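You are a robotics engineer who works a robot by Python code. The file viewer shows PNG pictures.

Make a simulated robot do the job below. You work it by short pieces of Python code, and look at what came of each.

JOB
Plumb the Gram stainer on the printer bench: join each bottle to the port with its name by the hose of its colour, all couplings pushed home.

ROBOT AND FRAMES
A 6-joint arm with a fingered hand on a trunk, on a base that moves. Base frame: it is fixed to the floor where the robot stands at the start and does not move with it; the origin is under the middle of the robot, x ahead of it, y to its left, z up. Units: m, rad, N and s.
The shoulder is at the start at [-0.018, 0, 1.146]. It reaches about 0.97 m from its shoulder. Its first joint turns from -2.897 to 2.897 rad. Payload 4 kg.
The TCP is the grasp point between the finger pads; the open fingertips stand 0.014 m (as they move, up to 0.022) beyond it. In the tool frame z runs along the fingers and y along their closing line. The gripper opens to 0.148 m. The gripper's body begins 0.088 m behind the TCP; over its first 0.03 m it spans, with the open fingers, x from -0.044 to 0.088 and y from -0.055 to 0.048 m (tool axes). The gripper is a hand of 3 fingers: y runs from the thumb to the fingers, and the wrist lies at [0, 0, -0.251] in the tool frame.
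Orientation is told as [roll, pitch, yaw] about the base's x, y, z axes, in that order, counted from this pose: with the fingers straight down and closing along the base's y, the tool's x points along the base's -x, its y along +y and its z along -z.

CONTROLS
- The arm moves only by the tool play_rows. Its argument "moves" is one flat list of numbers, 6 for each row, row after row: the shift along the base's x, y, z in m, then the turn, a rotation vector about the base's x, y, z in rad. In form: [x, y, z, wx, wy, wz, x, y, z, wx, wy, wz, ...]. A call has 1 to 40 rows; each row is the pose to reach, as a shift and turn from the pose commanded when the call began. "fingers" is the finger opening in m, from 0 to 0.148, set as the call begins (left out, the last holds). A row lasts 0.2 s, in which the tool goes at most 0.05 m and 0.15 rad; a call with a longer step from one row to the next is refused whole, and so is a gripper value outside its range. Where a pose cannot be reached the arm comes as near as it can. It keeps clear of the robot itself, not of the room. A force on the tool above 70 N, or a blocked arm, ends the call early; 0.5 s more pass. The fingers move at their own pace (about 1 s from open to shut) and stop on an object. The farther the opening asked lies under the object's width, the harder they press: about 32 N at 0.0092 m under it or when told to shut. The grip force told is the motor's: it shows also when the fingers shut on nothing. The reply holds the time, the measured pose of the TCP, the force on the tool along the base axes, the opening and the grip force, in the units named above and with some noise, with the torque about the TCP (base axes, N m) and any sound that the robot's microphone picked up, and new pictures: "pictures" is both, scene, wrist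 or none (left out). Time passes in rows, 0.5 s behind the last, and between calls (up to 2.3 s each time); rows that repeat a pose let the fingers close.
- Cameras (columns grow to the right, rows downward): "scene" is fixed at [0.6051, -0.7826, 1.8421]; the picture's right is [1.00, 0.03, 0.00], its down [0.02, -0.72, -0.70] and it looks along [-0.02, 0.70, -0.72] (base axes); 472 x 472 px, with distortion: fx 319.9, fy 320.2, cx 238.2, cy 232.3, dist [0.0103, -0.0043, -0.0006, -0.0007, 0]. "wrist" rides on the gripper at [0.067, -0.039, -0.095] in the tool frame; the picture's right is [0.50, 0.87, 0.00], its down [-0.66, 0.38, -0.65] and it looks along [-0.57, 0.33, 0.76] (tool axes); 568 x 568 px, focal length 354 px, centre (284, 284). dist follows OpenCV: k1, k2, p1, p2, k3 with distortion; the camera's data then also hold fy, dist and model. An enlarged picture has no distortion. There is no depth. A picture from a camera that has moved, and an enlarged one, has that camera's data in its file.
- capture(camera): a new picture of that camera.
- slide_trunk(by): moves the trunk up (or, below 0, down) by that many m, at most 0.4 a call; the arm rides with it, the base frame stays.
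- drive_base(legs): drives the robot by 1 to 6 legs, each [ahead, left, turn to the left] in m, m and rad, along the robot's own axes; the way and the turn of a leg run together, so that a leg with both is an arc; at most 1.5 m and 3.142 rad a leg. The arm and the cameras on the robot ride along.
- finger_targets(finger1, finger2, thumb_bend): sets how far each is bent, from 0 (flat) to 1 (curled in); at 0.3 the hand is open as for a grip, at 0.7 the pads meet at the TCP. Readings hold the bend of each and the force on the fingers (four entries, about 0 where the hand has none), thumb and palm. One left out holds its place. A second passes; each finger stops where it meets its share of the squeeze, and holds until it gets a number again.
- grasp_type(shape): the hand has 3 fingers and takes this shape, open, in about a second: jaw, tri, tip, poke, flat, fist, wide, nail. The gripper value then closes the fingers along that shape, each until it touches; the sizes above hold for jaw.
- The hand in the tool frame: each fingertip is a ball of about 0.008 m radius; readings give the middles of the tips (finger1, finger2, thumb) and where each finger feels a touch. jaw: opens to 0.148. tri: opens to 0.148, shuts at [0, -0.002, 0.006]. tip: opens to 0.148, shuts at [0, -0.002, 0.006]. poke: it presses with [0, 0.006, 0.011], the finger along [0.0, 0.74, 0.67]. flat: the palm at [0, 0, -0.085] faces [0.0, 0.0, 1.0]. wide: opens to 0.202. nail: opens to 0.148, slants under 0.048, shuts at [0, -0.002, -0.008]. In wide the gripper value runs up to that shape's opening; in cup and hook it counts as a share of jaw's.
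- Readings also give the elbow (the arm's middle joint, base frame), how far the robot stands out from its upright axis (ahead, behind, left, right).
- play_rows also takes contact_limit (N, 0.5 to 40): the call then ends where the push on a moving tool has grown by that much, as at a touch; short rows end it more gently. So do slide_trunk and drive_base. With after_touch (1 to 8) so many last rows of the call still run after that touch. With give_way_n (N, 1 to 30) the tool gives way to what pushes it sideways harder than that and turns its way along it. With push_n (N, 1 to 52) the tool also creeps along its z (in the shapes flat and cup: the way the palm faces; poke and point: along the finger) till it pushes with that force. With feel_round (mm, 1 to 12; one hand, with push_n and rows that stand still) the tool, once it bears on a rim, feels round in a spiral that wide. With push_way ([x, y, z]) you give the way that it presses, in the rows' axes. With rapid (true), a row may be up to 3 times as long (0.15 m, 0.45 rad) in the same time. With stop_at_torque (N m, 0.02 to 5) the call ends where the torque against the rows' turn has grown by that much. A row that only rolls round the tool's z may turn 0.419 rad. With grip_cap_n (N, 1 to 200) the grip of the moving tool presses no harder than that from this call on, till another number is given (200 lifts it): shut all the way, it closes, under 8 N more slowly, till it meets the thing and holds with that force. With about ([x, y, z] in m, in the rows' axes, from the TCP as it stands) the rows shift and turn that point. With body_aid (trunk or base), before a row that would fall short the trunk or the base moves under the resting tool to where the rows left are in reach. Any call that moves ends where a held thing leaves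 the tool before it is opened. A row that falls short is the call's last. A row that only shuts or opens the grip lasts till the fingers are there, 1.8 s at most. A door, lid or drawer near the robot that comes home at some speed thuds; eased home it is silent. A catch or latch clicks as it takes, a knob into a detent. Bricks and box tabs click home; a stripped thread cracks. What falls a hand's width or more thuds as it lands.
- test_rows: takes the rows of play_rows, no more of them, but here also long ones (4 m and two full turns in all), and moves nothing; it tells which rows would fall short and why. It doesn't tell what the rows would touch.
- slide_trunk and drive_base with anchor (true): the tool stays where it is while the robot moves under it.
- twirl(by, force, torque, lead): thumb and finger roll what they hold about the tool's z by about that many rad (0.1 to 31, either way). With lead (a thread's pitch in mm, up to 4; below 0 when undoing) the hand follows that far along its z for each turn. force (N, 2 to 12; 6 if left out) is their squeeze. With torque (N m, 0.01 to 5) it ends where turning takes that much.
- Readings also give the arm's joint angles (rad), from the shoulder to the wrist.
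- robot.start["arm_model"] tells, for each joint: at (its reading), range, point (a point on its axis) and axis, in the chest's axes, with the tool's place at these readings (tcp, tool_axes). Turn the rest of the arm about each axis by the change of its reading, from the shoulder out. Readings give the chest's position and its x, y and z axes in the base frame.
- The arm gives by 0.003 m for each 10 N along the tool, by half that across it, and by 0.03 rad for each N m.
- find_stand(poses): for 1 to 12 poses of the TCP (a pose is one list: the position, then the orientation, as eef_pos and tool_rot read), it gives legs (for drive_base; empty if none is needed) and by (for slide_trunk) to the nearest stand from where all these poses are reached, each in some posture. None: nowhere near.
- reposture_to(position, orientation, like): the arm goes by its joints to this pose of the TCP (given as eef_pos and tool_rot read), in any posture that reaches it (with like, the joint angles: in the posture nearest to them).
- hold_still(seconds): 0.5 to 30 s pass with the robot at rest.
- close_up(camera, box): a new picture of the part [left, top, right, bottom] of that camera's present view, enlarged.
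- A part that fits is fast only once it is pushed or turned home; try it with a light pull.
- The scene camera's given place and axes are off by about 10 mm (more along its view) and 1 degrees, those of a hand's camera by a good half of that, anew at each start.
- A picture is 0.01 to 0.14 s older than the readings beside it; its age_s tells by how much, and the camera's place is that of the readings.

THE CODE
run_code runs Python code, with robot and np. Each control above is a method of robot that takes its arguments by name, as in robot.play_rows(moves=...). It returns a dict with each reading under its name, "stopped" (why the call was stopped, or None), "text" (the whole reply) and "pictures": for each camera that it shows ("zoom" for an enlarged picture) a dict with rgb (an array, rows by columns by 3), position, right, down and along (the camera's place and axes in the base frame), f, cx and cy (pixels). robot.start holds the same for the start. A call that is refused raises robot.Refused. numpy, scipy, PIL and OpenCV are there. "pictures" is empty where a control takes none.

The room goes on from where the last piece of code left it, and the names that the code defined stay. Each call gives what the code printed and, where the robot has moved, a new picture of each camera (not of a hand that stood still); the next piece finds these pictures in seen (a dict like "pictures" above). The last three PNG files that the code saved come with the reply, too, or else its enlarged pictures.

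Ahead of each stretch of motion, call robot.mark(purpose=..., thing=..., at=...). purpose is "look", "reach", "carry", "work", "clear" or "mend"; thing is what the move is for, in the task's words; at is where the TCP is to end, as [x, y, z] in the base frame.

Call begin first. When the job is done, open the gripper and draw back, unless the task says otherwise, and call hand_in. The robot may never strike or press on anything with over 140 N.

Request:
begin()

```text
The code runs in /workdir/runs/start0.
clock: 0.0
eef_pos: [0.1303, -0.2736, 1.2645]
tool_rot: [0.0, -0.002, 0.0]
force: [0.1, -0.1, -0.2]
torque: [-0.01, -0.03, 0.05]
width: 0.1479
gripper_force: 0.0
shape: jaw
bend: [0.3, 0.3, 0.3]
finger forces: [0.1, 0.1, 0.0, 0.0, 0.0, 0.0]
fingertips: [[0.071, 0.0417, 0.0068], [-0.0715, 0.0412, 0.0063], [0.0002, -0.0827, 0.0057]]
joint angles: [1.199, -0.248, 0.0, 1.899, 0.103, 1.45, -2.78]
elbow: [0.0016, 0.0518, 1.519]
trunk travel left (down, up): [-0.293, 0.024]
robot x, y, heading: [-0.001, -0.0008, 0.001]
stands out: [0.26, 0.262, 0.351, 0.364]
chest position: [-0.0481, -0.0009, 1.15]
chest axes: [[0.994, 0.0, -0.1092], [0.0, 1.0, 0.0], [0.1092, 0.0, 0.994]]
at 0 s; pictures: scene, wrist
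```

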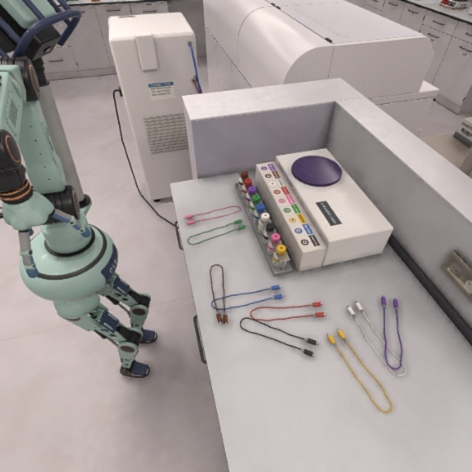

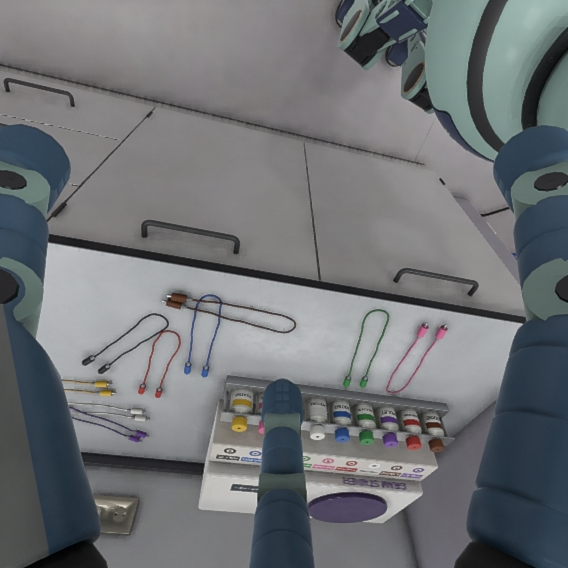

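```python
import json
print({k:(v if k not in('pictures','text') else None) for k,v in robot.start.items()})
for c,p in robot.start['pictures'].items():
    print(c,{k:(v if k!='rgb' else v.shape) for k,v in p.items()})
from PIL import Image
def cu(cam,box,name):
    r=robot.close_up(camera=cam,box=box)
    p=r['pictures']['zoom']
    Image.fromarray(p['rgb']).save(name+'.png')
    print(name,{k:(v if k!='rgb' else v.shape) for k,v in p.items()})
    return p
z1=cu('scene',[225,150,355,280],'z1')
z2=cu('wrist',[210,350,460,520],'z2')
z3=cu('scene',[175,190,415,430],'z3')
```

```text
{'stopped': None, 'text': None, 'clock': 0.0, 'eef_pos': [0.1303, -0.2736, 1.2645], 'tool_rot': [0.0, -0.002, 0.0], 'force': [0.1, -0.1, -0.2], 'torque': [-0.01, -0.03, 0.05], 'width': 0.1479, 'gripper_force': 0.0, 'shape': 'jaw', 'bend': [0.3, 0.3, 0.3], 'finger forces': [0.1, 0.1, 0.0, 0.0, 0.0, 0.0], 'fingertips': [[0.071, 0.0417, 0.0068], [-0.0715, 0.0412, 0.0063], [0.0002, -0.0827, 0.0057]], 'joint angles': [1.199, -0.248, 0.0, 1.899, 0.103, 1.45, -2.78], 'elbow': [0.0016, 0.0518, 1.519], 'trunk travel left (down, up)': [-0.293, 0.024], 'robot x, y, heading': [-0.001, -0.0008, 0.001], 'stands out': [0.26, 0.262, 0.351, 0.364], 'chest position': [-0.0481, -0.0009, 1.15], 'chest axes': [[0.994, 0.0, -0.1092], [0.0, 1.0, 0.0], [0.1092, 0.0, 0.994]], 'pictures': None, 'arm_model': {'at': [1.19852, -0.24696, 0.0, 1.89839, 0.10367, 1.45054, -2.78031], 'range': [[-2.86234, 2.86234], [-1.46608, 2.05949], [0.0, 0.0], [0.03491, 2.56563], [-2.86234, 2.86234], [-2.00713, 2.00713], [-3.00197, 3.00197]], 'point': [[0.03, 0.0, -0.1675], [0.03, 0.0, 0.0], [0.02, 0.0256, 0.1089], [0.0101, 0.0509, 0.3723], [0.0513, -0.0546, 0.4013], [0.1365, -0.2728, 0.3824], [0.1442, -0.2728, 0.3129]], 'axis': [[0.0, 0.0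, -1.0], [0.9315, 0.3637, 0.0], [0.0, 0.0, 0.0], [0.9315, 0.3637, 0.0], [0.3625, -0.9285, -0.0804], [0.9296, 0.354, 0.1031], [0.1102, 0.0, -0.9939]], 'slides': [False, False, False, False, False, False, False], 'tcp': [0.1641, -0.2728, 0.1333], 'tool_axes': [[-0.9939, -0.0005, -0.1102], [-0.0005, 1.0, -0.0001], [0.1102, 0.0, -0.9939]]}}
scene {'position': array([ 0.6051, -0.7826,  1.8421]), 'right': array([0.9994, 0.0347, 0.    ]), 'down': array([ 0.0249, -0.7162, -0.6974]), 'along': array([-0.0242,  0.697 , -0.7167]), 'f': 319.9, 'cx': 238.2, 'cy': 232.3, 'fy': 320.2, 'dist': array([ 0.0103, -0.0043, -0.0006, -0.0007,  0.    ]), 'model': 'radial', 'age_s': 0.075, 'rgb': (472, 472, 3)}
wrist {'position': array([ 0.0634, -0.3131,  1.3577]), 'right': array([-5.001e-01,  8.660e-01,  1.000e-04]), 'down': array([0.6555, 0.3784, 0.6536]), 'along': array([ 0.566 ,  0.3269, -0.7569]), 'f': 353.5, 'cx': 284.0, 'cy': 284.0, 'age_s': 0.046, 'rgb': (568, 568, 3)}
z1 {'position': array([ 0.6051, -0.7826,  1.8421]), 'right': array([0.9994, 0.0347, 0.    ]), 'down': array([ 0.0249, -0.7162, -0.6974]), 'along': array([-0.0242,  0.697 , -0.7167]), 'f': 1162.0, 'cx': 47.8, 'cy': 298.5, 'age_s': 0.075, 'rgb': (472, 472, 3)}
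z2 {'position': array([ 0.0634, -0.3131,  1.3577]), 'right': array([-5.001e-01,  8.660e-01,  1.000e-04]), 'down': array([0.6555, 0.3784, 0.6536]), 'along': array([ 0.566 ,  0.3269, -0.7569]), 'f': 803.1, 'cx': 168.1, 'cy': -59.1, 'age_s': 0.046, 'rgb': (568, 568, 3)}
z3 {'position': array([ 0.6051, -0.7826,  1.8421]), 'right': array([0.9994, 0.0347, 0.    ]), 'down': array([ 0.0249, -0.7162, -0.6974]), 'along': array([-0.0242,  0.697 , -0.7167]), 'f': 629.9, 'cx': 124.2, 'cy': 83.3, 'age_s': 0.075, 'rgb': (472, 472, 3)}
at 0 s; pictures: z1.png, z2.png, z3.png
```

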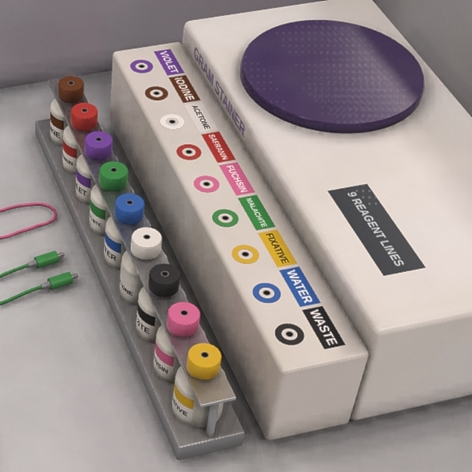

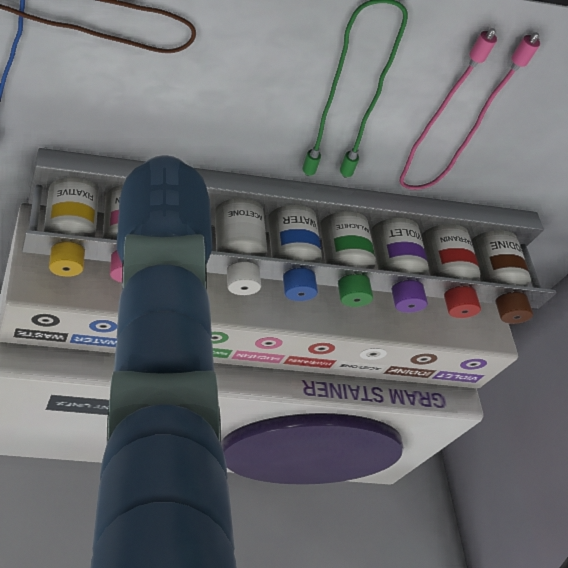

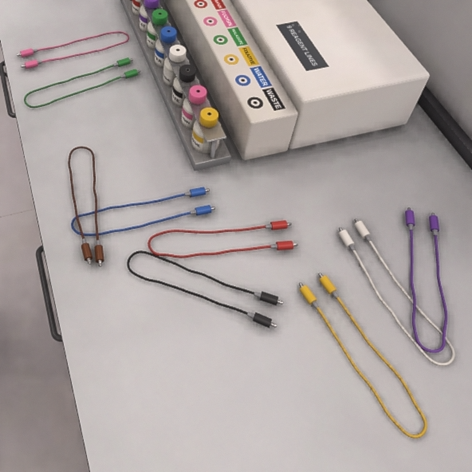

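```python
def cu(cam,box,name,up=2):
    r=robot.close_up(camera=cam,box=box)
    p=r['pictures']['zoom']
    im=Image.fromarray(p['rgb'])
    if up!=1: im=im.resize((im.width*up,im.height*up),Image.BICUBIC)
    im.save(name+'.png')
    print(name,{k:(v if k!='rgb' else v.shape) for k,v in p.items() if k in('f','cx','cy','rgb')})
    return p
sA=cu('scene',[230,155,310,235],'sA')
sB=cu('scene',[250,200,330,280],'sB')
sC=cu('scene',[260,275,340,355],'sC')
```

```text
sA {'f': 1887.4, 'cx': 48.5, 'cy': 455.6, 'rgb': (472, 472, 3)}
sB {'f': 1887.4, 'cx': -69.8, 'cy': 190.5, 'rgb': (472, 472, 3)}
sC {'f': 1889.3, 'cx': -129.0, 'cy': -252.0, 'rgb': (472, 472, 3)}
at 0 s; pictures: sA.png, sB.png, sC.png
```

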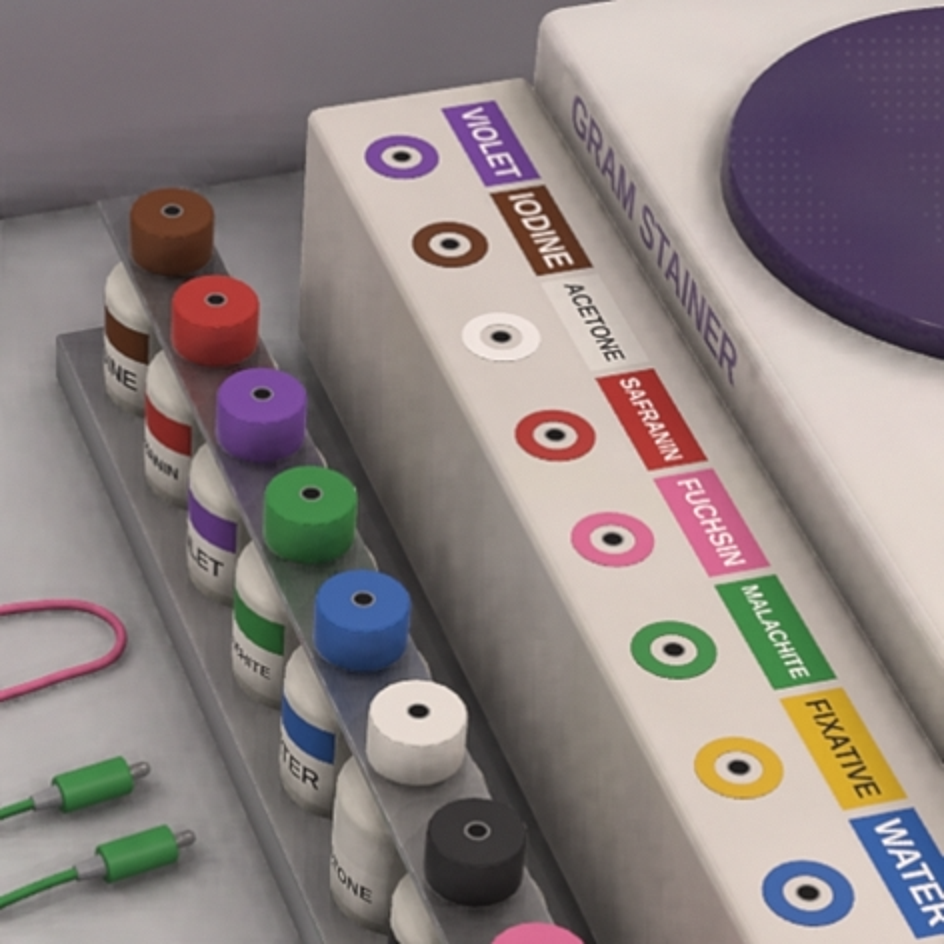

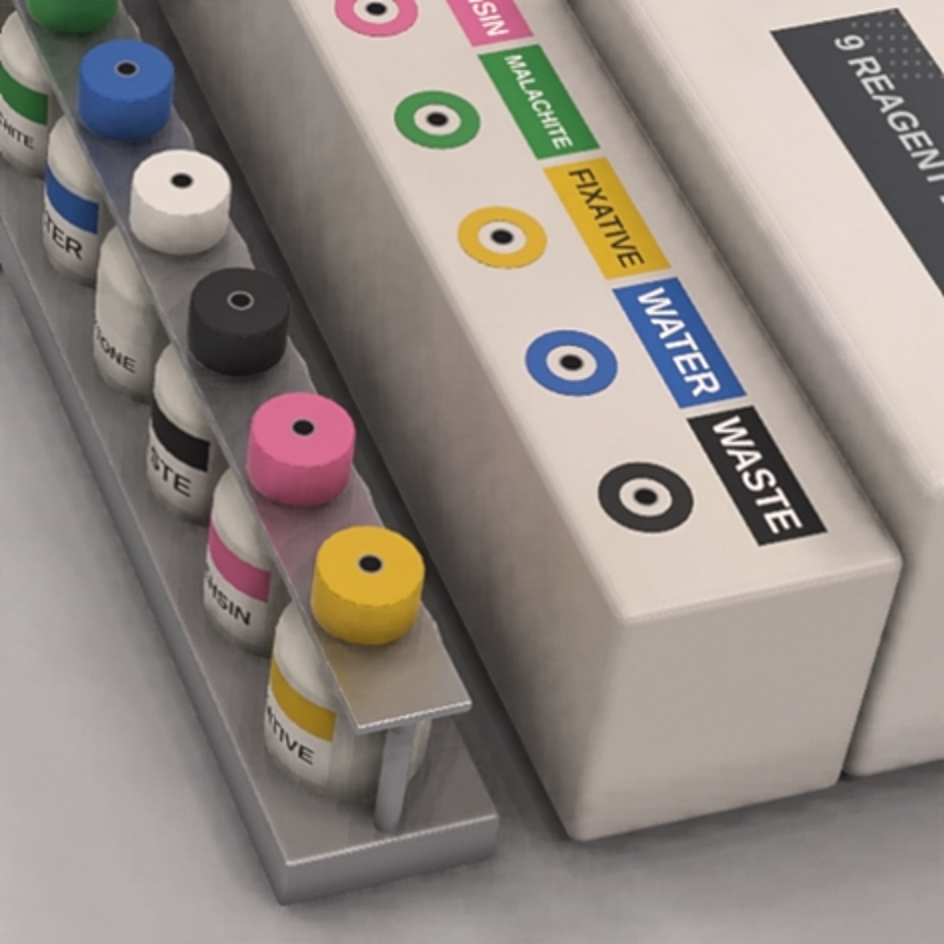

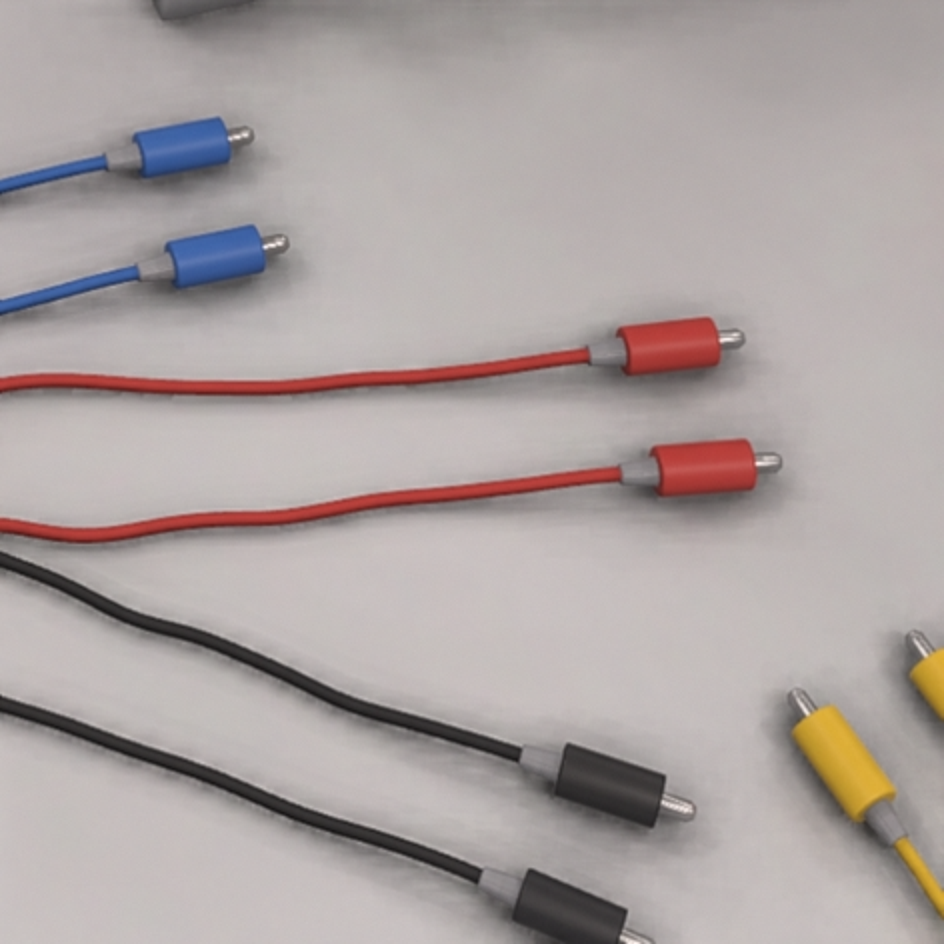

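```python
wA=cu('wrist',[300,370,460,530],'wA')
wB=cu('wrist',[120,280,240,400],'wB')
wC=cu('wrist',[335,295,455,415],'wC')
```

```text
wA {'f': 1254.9, 'cx': -56.8, 'cy': -305.3, 'rgb': (568, 568, 3)}
wB {'f': 1673.2, 'cx': 776.3, 'cy': 18.9, 'rgb': (568, 568, 3)}
wC {'f': 1673.2, 'cx': -241.4, 'cy': -52.1, 'rgb': (568, 568, 3)}
at 0 s; pictures: wA.png, wB.png, wC.png
```

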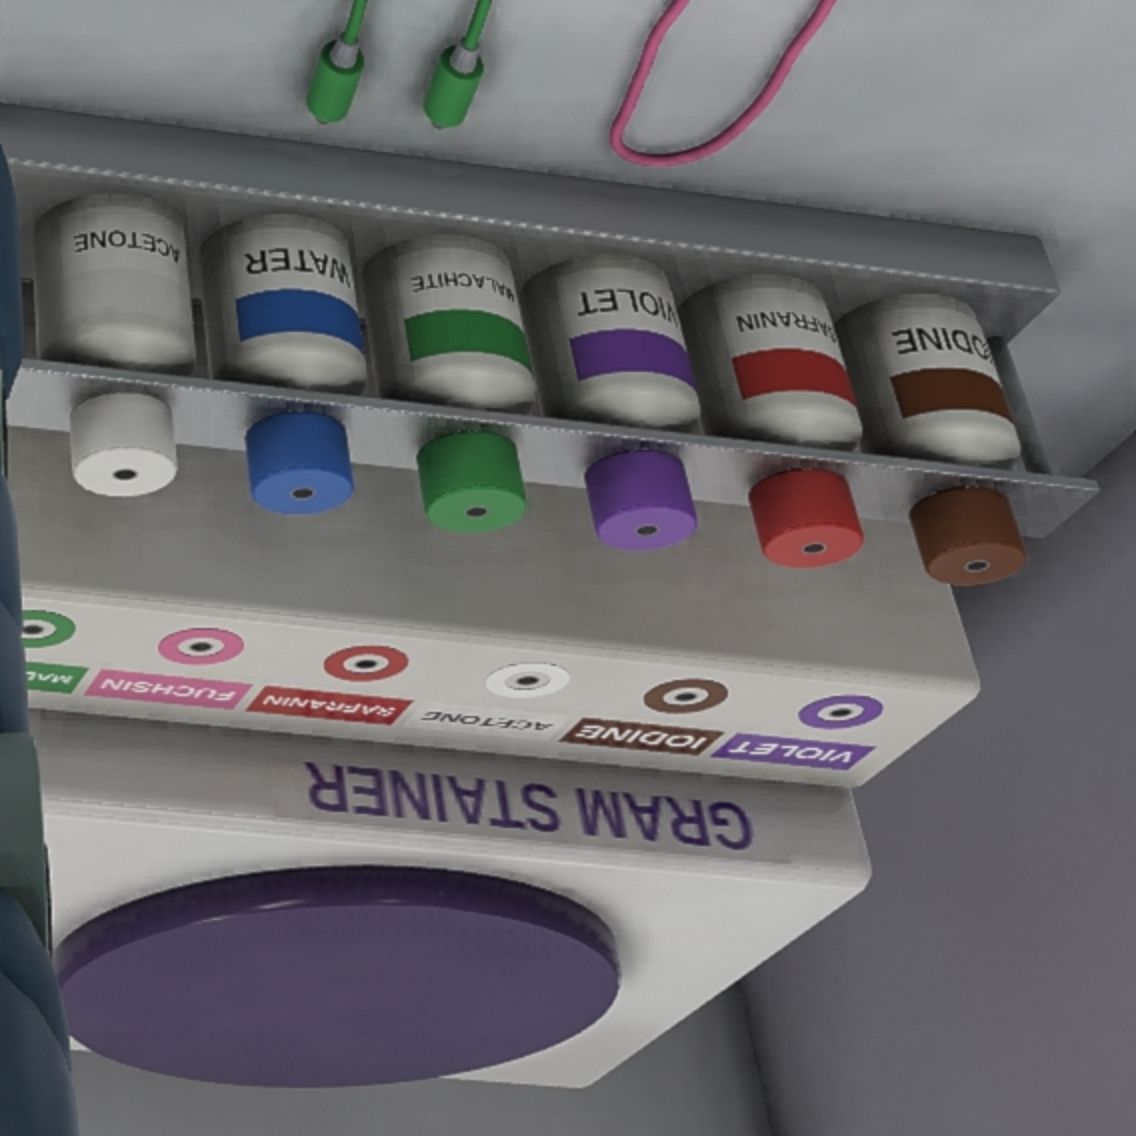

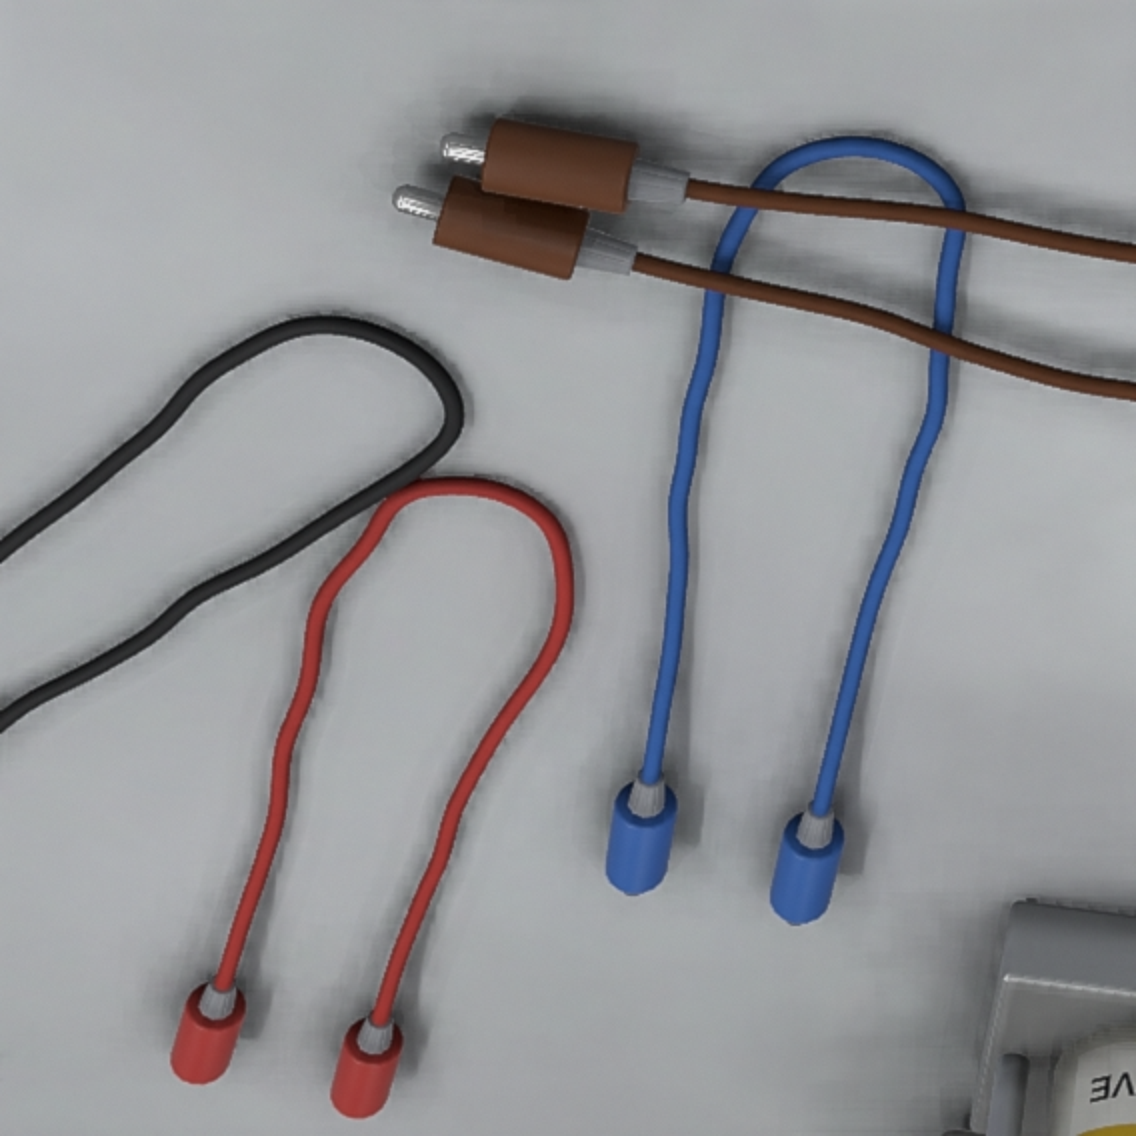

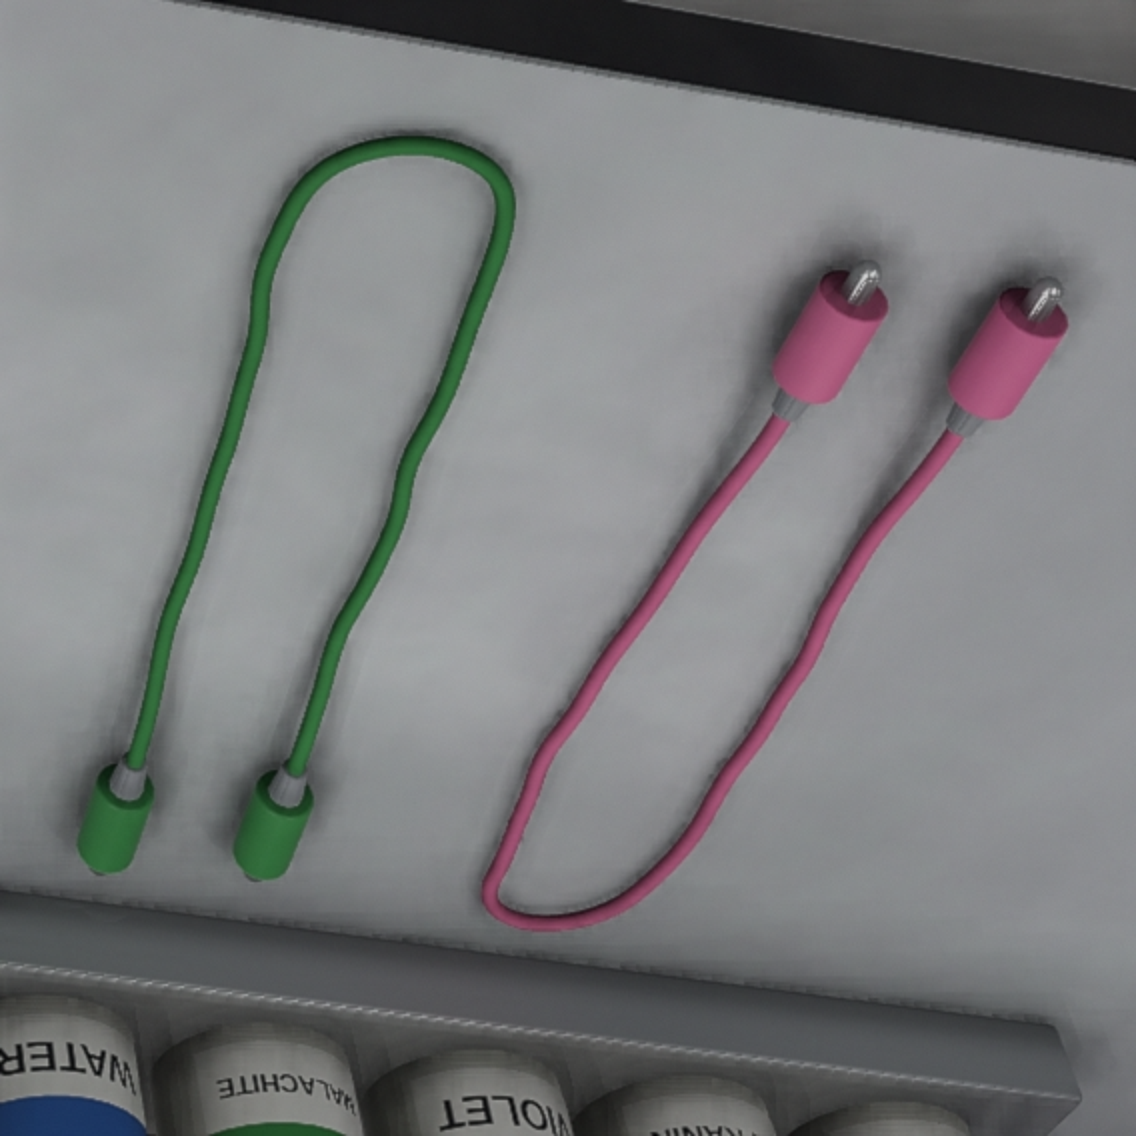

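```python
np.set_printoptions(precision=4,suppress=True,linewidth=160)
def ray(p,uv,up=2):
    u,v=uv[0]/up,uv[1]/up
    d=p['along']+p['right']*(u-p['cx'])/p['f']+p['down']*(v-p['cy'])/p['f']
    return np.array(p['position']),d/np.linalg.norm(d)
def tri(rays):
    A=np.zeros((3,3));b=np.zeros(3)
    for o,d in rays:
        M=np.eye(3)-np.outer(d,d);A+=M;b+=M@o
    x=np.linalg.solve(A,b)
    return x,[float(np.linalg.norm(np.cross(x-o,d))) for o,d in rays]
def onz(p,uv,z,up=2):
    o,d=ray(p,uv,up);return o+d*(z-o[2])/d[2]
def proj(p,X,up=2):
    r=np.array(X)-p['position'];z=r@p['along']
    return np.array([(r@p['right'])/z*p['f']+p['cx'],(r@p['down'])/z*p['f']+p['cy']])*up
pairs={
'b_brown':((sA,(172,211)),(wA,(976,566))),
'b_red':((sA,(215,300)),(wA,(814,548))),
'b_violet':((sA,(262,394)),(wA,(647,530))),
'b_green':((sA,(311,493)),(wA,(476,511))),
'b_blue':((sA,(363,599)),(wA,(302,493))),
'b_white':((sA,(418,711)),(wA,(125,474))),
'p_violet':((sA,(402,157)),(wA,(840,712))),
'p_brown':((sA,(450,244)),(wA,(686,696))),
'p_white':((sA,(501,337)),(wA,(527,680))),
'p_red':((sA,(555,435)),(wA,(366,663))),
'p_pink':((sA,(612,539)),(wA,(201,647))),
'p_green':((sA,(673,650)),(wA,(34,630))),
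'g1':((sA,(35,802)),(wC,(296,772))),
'g2':((sA,(78,873)),(wC,(135,765))),
'bl1':((sC,(107,162)),(wB,(820,812))),
'bl2':((sC,(139,271)),(wB,(650,780))),
'r1':((sC,(589,355)),(wB,(381,1022))),
'r2':((sC,(621,474)),(wB,(224,987))),
}
for k,v in pairs.items():
    x,e=tri([ray(*a) for a in v]);print(k,x,np.round(e,4))
```

```text
b_brown [0.5934 0.4025 0.9975] [0.0055 0.0055]
b_red [0.6102 0.3481 0.9972] [0.0051 0.0051]
b_violet [0.6276 0.2936 0.9968] [0.0049 0.0049]
b_green [0.6448 0.2389 0.9966] [0.0048 0.0048]
b_blue [0.6619 0.1841 0.9965] [0.0044 0.0044]
b_white [0.679  0.1297 0.9963] [0.0041 0.0041]
p_violet [0.6803 0.4232 1.0091] [0.006 0.006]
p_brown [0.6967 0.3686 1.0089] [0.0057 0.0057]
p_white [0.7132 0.3132 1.0089] [0.0055 0.0055]
p_red [0.7297 0.2585 1.0086] [0.0052 0.0052]
p_pink [0.746  0.2034 1.0087] [0.0048 0.0048]
p_green [0.7627 0.1489 1.0082] [0.0043 0.0043]
g1 [0.5495 0.1805 0.9018] [0.0035 0.0035]
g2 [0.5661 0.146  0.9016] [0.0032 0.0032]
bl1 [ 0.6907 -0.1409  0.8999] [0.0022 0.0022]
bl2 [ 0.6986 -0.1783  0.8999] [0.0022 0.0022]
r1 [ 0.8258 -0.201   0.8983] [0.0024 0.0024]
r2 [ 0.8302 -0.2384  0.8981] [0.0023 0.0023]
at 0 s; pictures: none, as the robot has not moved
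```

```python
h1=cu('scene',[0,140,140,280],'h1')
sD=cu('scene',[320,285,430,395],'sD')
h2=cu('wrist',[220,360,350,490],'h2')
```

```text
h1 {'f': 1081.9, 'cx': 802.0, 'cy': 311.0, 'rgb': (472, 472, 3)}
sD {'f': 1375.9, 'cx': -351.6, 'cy': -226.3, 'rgb': (472, 472, 3)}
h2 {'f': 1544.5, 'cx': 279.6, 'cy': -332.1, 'rgb': (568, 568, 3)}
at 0 s; pictures: h1.png, sD.png, h2.png
```

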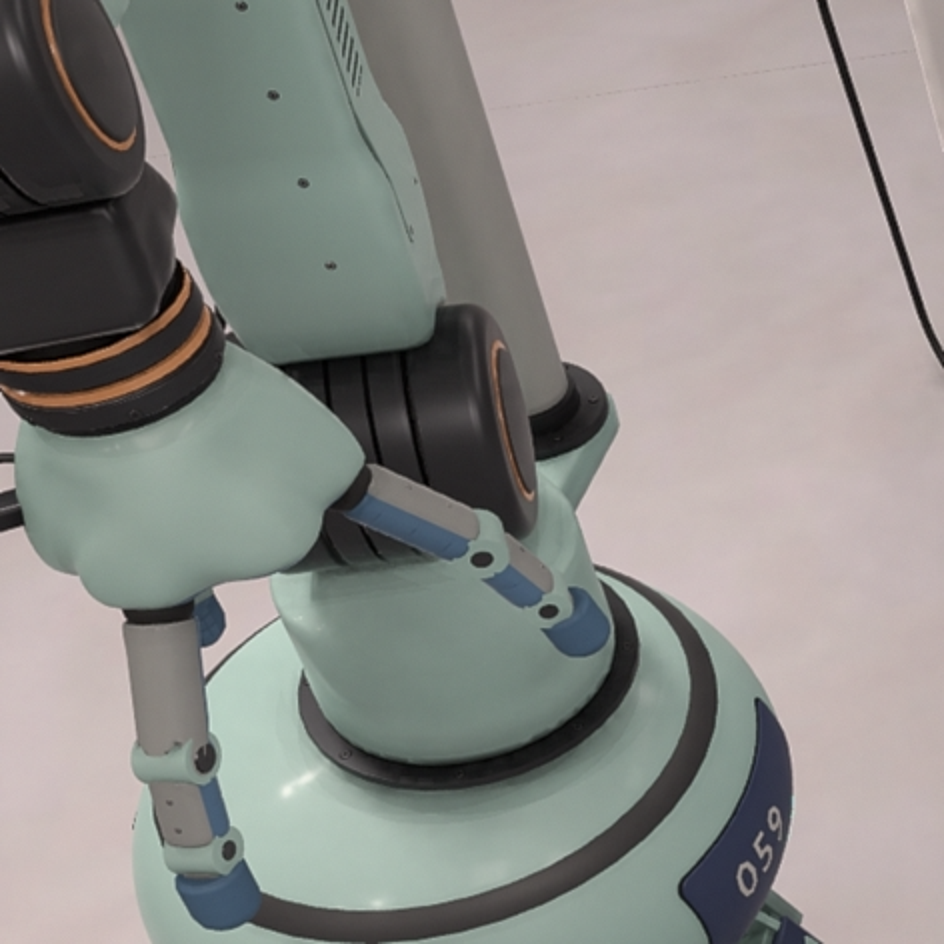

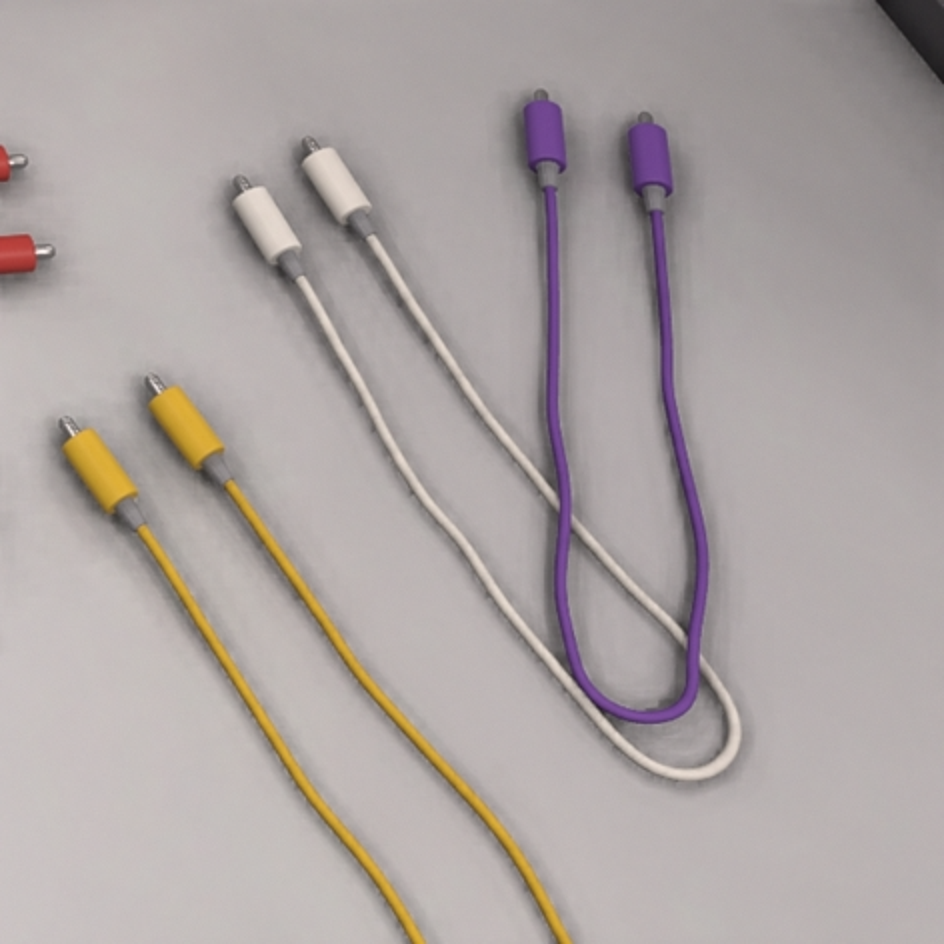

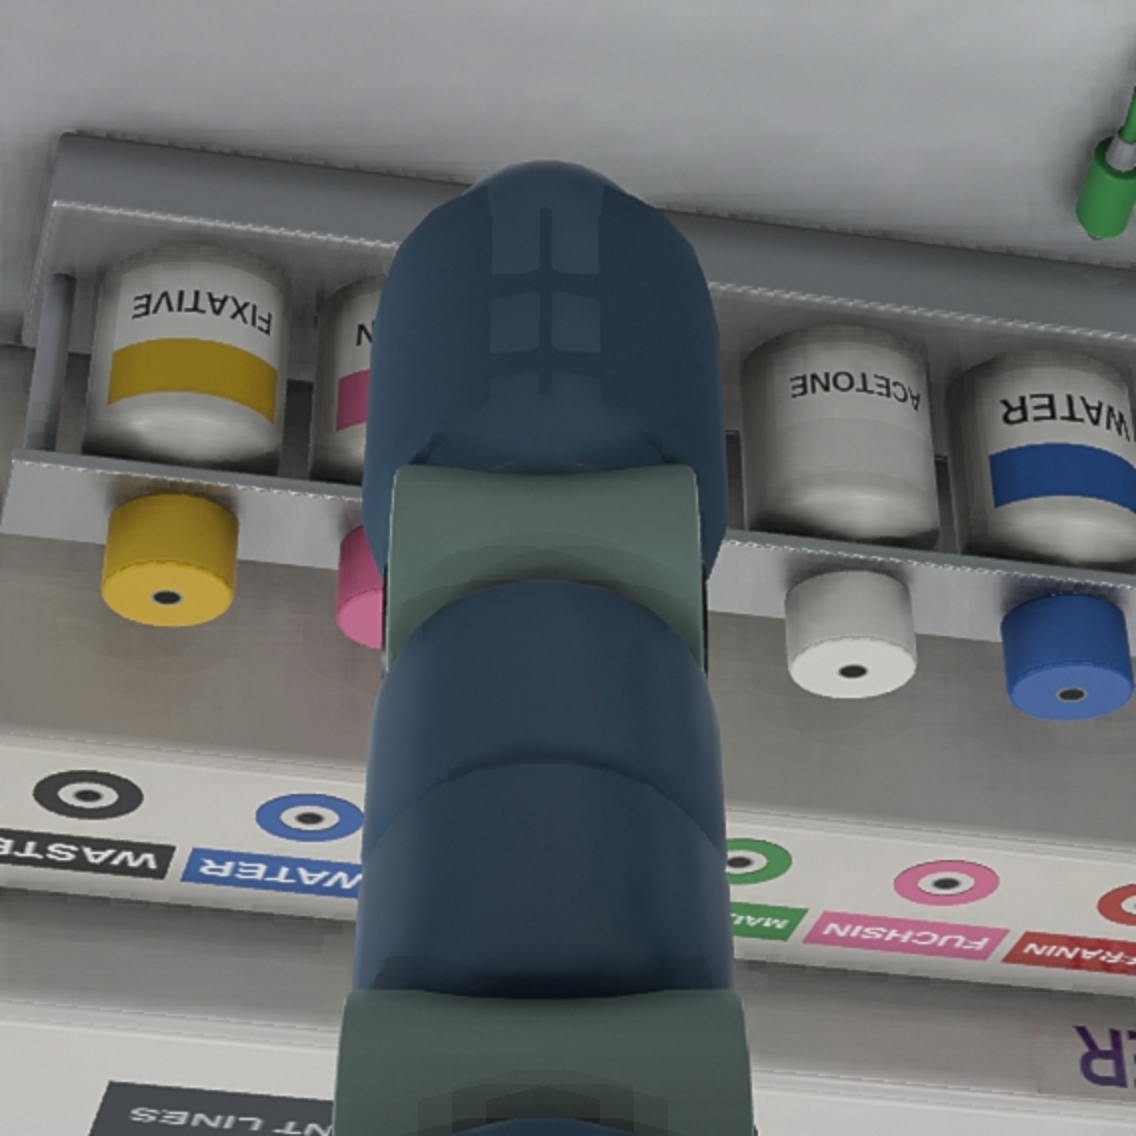

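```python
import cv2
from scipy.spatial.transform import Rotation as Rot
s0=robot.start['pictures']['scene']; w0=robot.start['pictures']['wrist']
def topview(p,z,x0,x1,y0,y1,res=0.001):
    # image up = +x , image right = -y
    xs=np.arange(x1,x0,-res); ys=np.arange(y1,y0,-res)
    X,Y=np.meshgrid(xs,ys,indexing='ij')
    P=np.stack([X,Y,np.full_like(X,z)],-1)-p['position']
    Z=P@p['along']; u=(P@p['right'])/Z*p['f']+p['cx']-0.5; v=(P@p['down'])/Z*p['f']+p['cy']-0.5
    im=cv2.remap(p['rgb'],u.astype(np.float32),v.astype(np.float32),cv2.INTER_CUBIC)
    im=np.ascontiguousarray(im)
    for x in np.arange(np.ceil(x0*10)/10,x1,0.1):
        r=int((x1-x)/res); cv2.line(im,(0,r),(12,r),(255,0,0),1); cv2.putText(im,'%.1f'%x,(14,r+4),0,0.4,(255,0,0),1)
        for y in np.arange(np.ceil(y0*10)/10,y1,0.1):
            c=int((y1-y)/res); cv2.circle(im,(c,r),1,(255,0,0),-1)
    for y in np.arange(np.ceil(y0*10)/10,y1,0.1):
        c=int((y1-y)/res); cv2.putText(im,'%.1f'%y,(c-12,14),0,0.4,(255,0,0),1)
    return im
sAll=robot.close_up(camera='scene',box=[160,150,440,430])['pictures']['zoom']
Image.fromarray(topview(sAll,0.898,0.25,1.35,-0.7,0.6)).save('top.png')
for n,uv in {'tableFL':(171,183),'edge1':(197,320),'edge2':(229,470),'partL':(191,180),'back1':(392,240),'back2':(470,330)}.items():
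    print(n,onz(s0,uv,0.895,1))
print(tri([ray(sA,(548,18)),ray(wA,(868,880))]))
print(tri([ray(sA,(313,115)),ray(wA,(978,692))]))
print(tri([ray(sA,(525,80)),ray(wA,(860,786))]))
print(tri([ray(sA,(57,337)),ray(wA,(1058,290))]))
print(tri([ray(sA,(100,202)),ray(wA,(1098,487))]))
print(tri([ray(sB,(369,564)),ray(h2,(167,597))]))
print(tri([ray(sB,(645,496)),ray(h2,(88,795))]))
print(tri([ray(sB,(571,362)),ray(h2,(310,818))]))
print(tri([ray(sB,(288,862)),ray(h2,(55,203))]))
print(tri([ray(sB,(357,727)),ray(h2,(14,455))]))
```

```text
tableFL [0.2351 0.4612 0.895 ]
edge1 [ 0.4527 -0.265   0.895 ]
edge2 [ 0.5787 -0.6569  0.895 ]
partL [0.3289 0.4887 0.895 ]
back1 [1.195  0.1167 0.895 ]
back2 [ 1.3259 -0.2698  0.895 ]
(array([0.7364, 0.4803, 1.0352]), [0.00581330015883418, 0.005813300158834333])
(array([0.6467, 0.4536, 1.0075]), [0.005304769230715307, 0.005304769230715311])
(array([0.7299, 0.4817, 1.0061]), [0.005854029531025022, 0.005854029531025167])
(array([0.5478, 0.4311, 0.9155]), [0.005380673035141209, 0.005380673035141089])
(array([0.565 , 0.439 , 0.9749]), [0.005748902496012159, 0.005748902496011959])
(array([ 0.7306, -0.0346,  0.9955]), [0.0032167098142221982, 0.0032167098142225235])
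(array([ 0.8127, -0.0163,  1.0077]), [0.003894448138895078, 0.003894448138895015])
(array([0.796 , 0.0388, 1.0079]), [0.004091422497056667, 0.004091422497056643])
(array([ 0.7107, -0.0837,  0.9136]), [0.00310513204851831, 0.0031051320485182884])
(array([ 0.7264, -0.0793,  0.9734]), [0.0034009943593962286, 0.003400994359396238])
at 0 s; pictures: top.png
```

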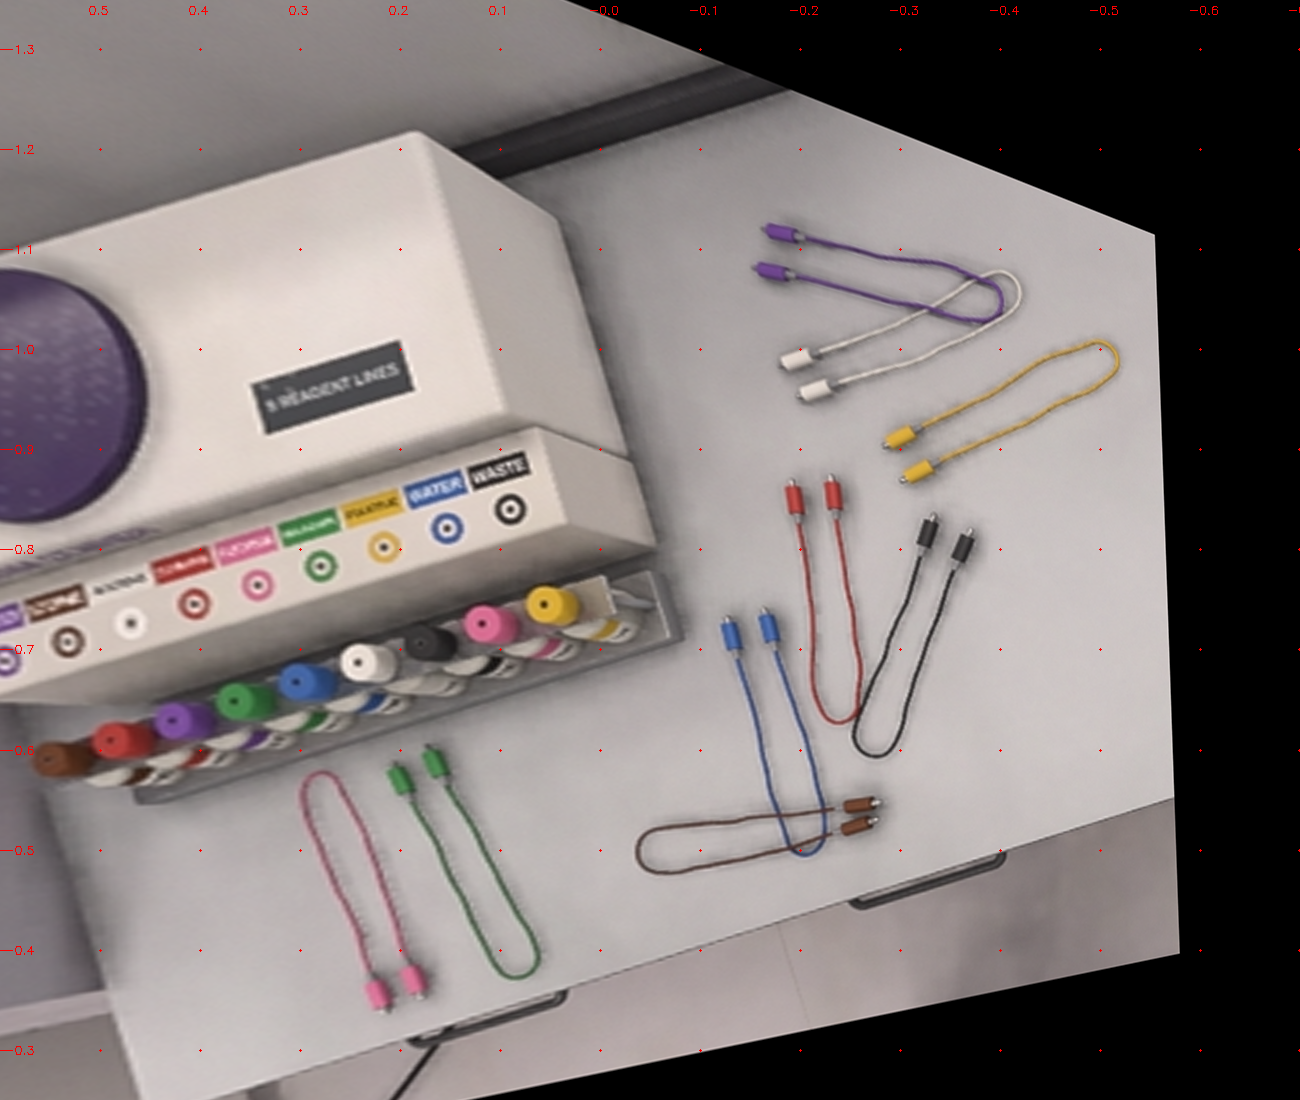

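```python
R0=np.diag([-1.,1,-1])
def R_of(rpy): return Rot.from_euler('xyz',rpy).as_matrix()@R0
def rpy_of(R): return Rot.from_matrix(R@R0.T).as_euler('xyz')
TH=np.radians(17.2); A=np.array([np.cos(TH),np.sin(TH),0]); L=np.array([-np.sin(TH),np.cos(TH),0]); Z=np.array([0,0,1.])
def al(p): return np.array([p[0]*A[0]+p[1]*A[1],p[0]*L[0]+p[1]*L[1]]+list(p[2:]))
def W(a,l,z): return a*A+l*L+z*Z
def hdir(deg): return np.array([np.cos(np.radians(deg)),np.sin(np.radians(deg)),0])
def Rpick(u,alpha):
    a=np.radians(alpha); z=np.cos(a)*u-np.sin(a)*Z; y=-(np.sin(a)*u+np.cos(a)*Z); return np.column_stack([np.cross(y,z),y,z])
def Rins(w,alpha):
    a=np.radians(alpha); z=-np.cos(a)*Z-np.sin(a)*w; y=np.sin(a)*Z-np.cos(a)*w; return np.column_stack([np.cross(y,z),y,z])
def pose(p,R): return [float(x) for x in list(p)+list(rpy_of(R))]
def fs(*ps):
    r=robot.find_stand(poses=[pose(p,R) for p,R in ps]); return r['text']
print('violet',fs(([1.078,-0.175,0.9],Rpick(hdir(80),45))))
print('violet far',fs(([1.117,-0.185,0.9],Rpick(hdir(80),45))))
print('white',fs(([0.958,-0.22,0.9],Rpick(hdir(105),45))))
print('yellow',fs(([0.878,-0.32,0.9],Rpick(hdir(115),45))))
print('green',fs(([0.585,0.165,0.9],Rpick(hdir(25),45))))
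print('pink',fs(([0.37,0.19,0.9],Rpick(hdir(200),45))))
for i in (0,4,8):
    for w,n in ((-L,'right'),(-A,'front'),(L,'left')):
        print('port',i,n,fs((W(0.775,0.203-0.0572*i,1.04),Rins(w,45))))
```

```text
violet legs: None
by: None
violet far legs: None
by: None
white legs: None
by: None
yellow legs: [[0.3, -0.6, 0.0]]
by: 0.0
green legs: []
by: 0.0
pink legs: [[0.075, 0.0, 0.0]]
by: 0.0
port 0 right legs: [[0.075, 0.075, 0.0], [0.0, 0.0, -1.571]]
by: 0.0
port 0 front legs: [[0.075, 0.075, 0.0]]
by: 0.0
port 0 left legs: [[0.0, 0.525, 0.0]]
by: 0.0
port 4 right legs: [[0.15, -0.15, 0.0], [0.0, 0.0, -1.047]]
by: 0.0
port 4 front legs: [[0.075, 0.0, 0.0]]
by: 0.0
port 4 left legs: [[0.075, 0.075, 0.0], [0.0, 0.0, -1.571]]
by: 0.0
port 8 right legs: [[0.225, -0.375, 0.0], [0.0, 0.0, -0.524]]
by: 0.0
port 8 front legs: [[0.15, -0.15, 0.0]]
by: 0.0
port 8 left legs: [[0.15, -0.15, 0.0], [0.0, 0.0, -1.571]]
by: 0.0
at 0 s; pictures: scene, wrist
```

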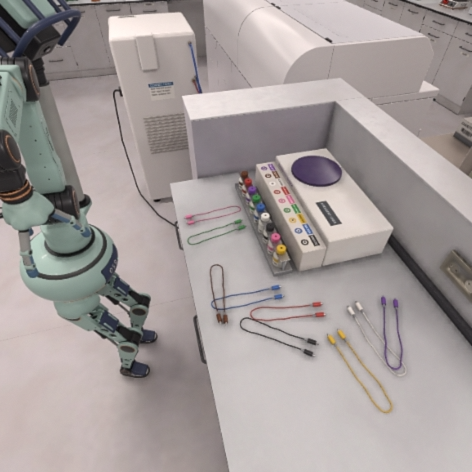

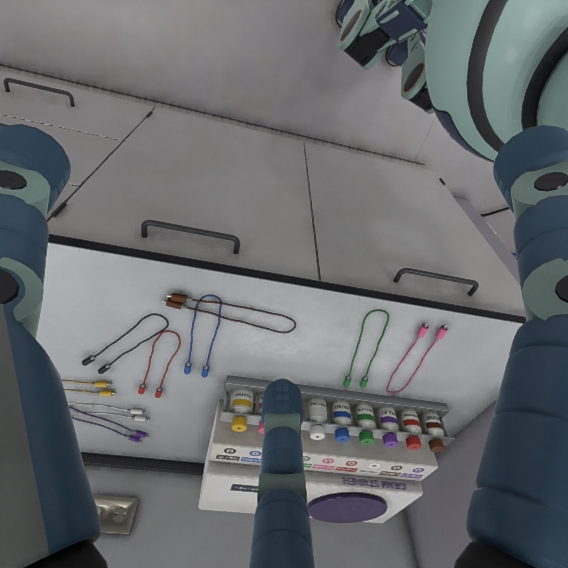

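```python
st=robot.start
Pc=np.array(st['eef_pos']); Rc=R_of(st['tool_rot'])
def rowto(p,R,P0=None,Rr=None):
    P0=Pc if P0 is None else P0; Rr=Rc if Rr is None else Rr
    return list(np.array(p)-P0)+list(Rot.from_matrix(R@Rr.T).as_rotvec())
for x in (0.6,0.68,0.72,0.76,0.82,0.9):
    r=robot.test_rows(moves=[float(v) for v in rowto([x,0,0.9],R0)])
    print(x,r['text'],'\n')
```

```text
0.6 would fall short: row 1 (row 1: the arm would meet the robot's body; short by 0.651 m and 0.0 rad; another posture of the arm reaches the last pose; with body_aid the robot looks for a place from which the rows are in reach)
fingertips at the last pose, as now bent (base frame): [[0.529, 0.042, 0.893], [0.671, 0.042, 0.893], [0.6, -0.081, 0.893]] 

0.68 would fall short: row 1 (row 1: the arm would meet the robot's body; short by 0.709 m and 0.0 rad; another posture of the arm reaches the last pose; with body_aid the robot looks for a place from which the rows are in reach)
fingertips at the last pose, as now bent (base frame): [[0.609, 0.042, 0.893], [0.751, 0.042, 0.893], [0.68, -0.081, 0.893]] 

0.72 would fall short: row 1 (row 1: the arm would meet the robot's body; short by 0.739 m and 0.0 rad; no clear posture reaches the last pose from here; it does with the base 0.1 m ahead and 0.0 to the left; it does with the tool turned by [0.0, -0.262, 0.0] rad about the base axes; with body_aid the robot looks for a place from which the rows are in reach)
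fingertips at the last pose, as now bent (base frame): [[0.649, 0.042, 0.893], [0.791, 0.042, 0.893], [0.72, -0.081, 0.893]] 

0.76 would fall short: row 1 (row 1: the arm would meet the robot's body; short by 0.769 m and 0.0 rad; no clear posture reaches the last pose from here; it does with the base 0.2 m ahead and 0.0 to the left; it does with the tool turned by [0.0, -0.524, 0.0] rad about the base axes; with body_aid the robot looks for a place from which the rows are in reach)
fingertips at the last pose, as now bent (base frame): [[0.689, 0.042, 0.893], [0.831, 0.042, 0.893], [0.76, -0.081, 0.893]] 

0.82 would fall short: row 1 (row 1: the arm would meet the robot's body; short by 0.807 m and 0.0 rad; no clear posture reaches the last pose from here; it does with the base 0.2 m ahead and 0.0 to the left; with body_aid the robot looks for a place from which the rows are in reach)
fingertips at the last pose, as now bent (base frame): [[0.749, 0.042, 0.893], [0.891, 0.042, 0.893], [0.82, -0.081, 0.893]] 

0.9 would fall short: row 1 (row 1: the arm is stretched; short by 0.236 m and 0.0 rad; no clear posture reaches the last pose from here; it does with the base 0.3 m ahead and 0.0 to the left; with body_aid the robot looks for a place from which the rows are in reach)
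fingertips at the last pose, as now bent (base frame): [[0.829, 0.042, 0.893], [0.971, 0.042, 0.893], [0.9, -0.081, 0.893]]
at 0 s; pictures: scene, wrist
```

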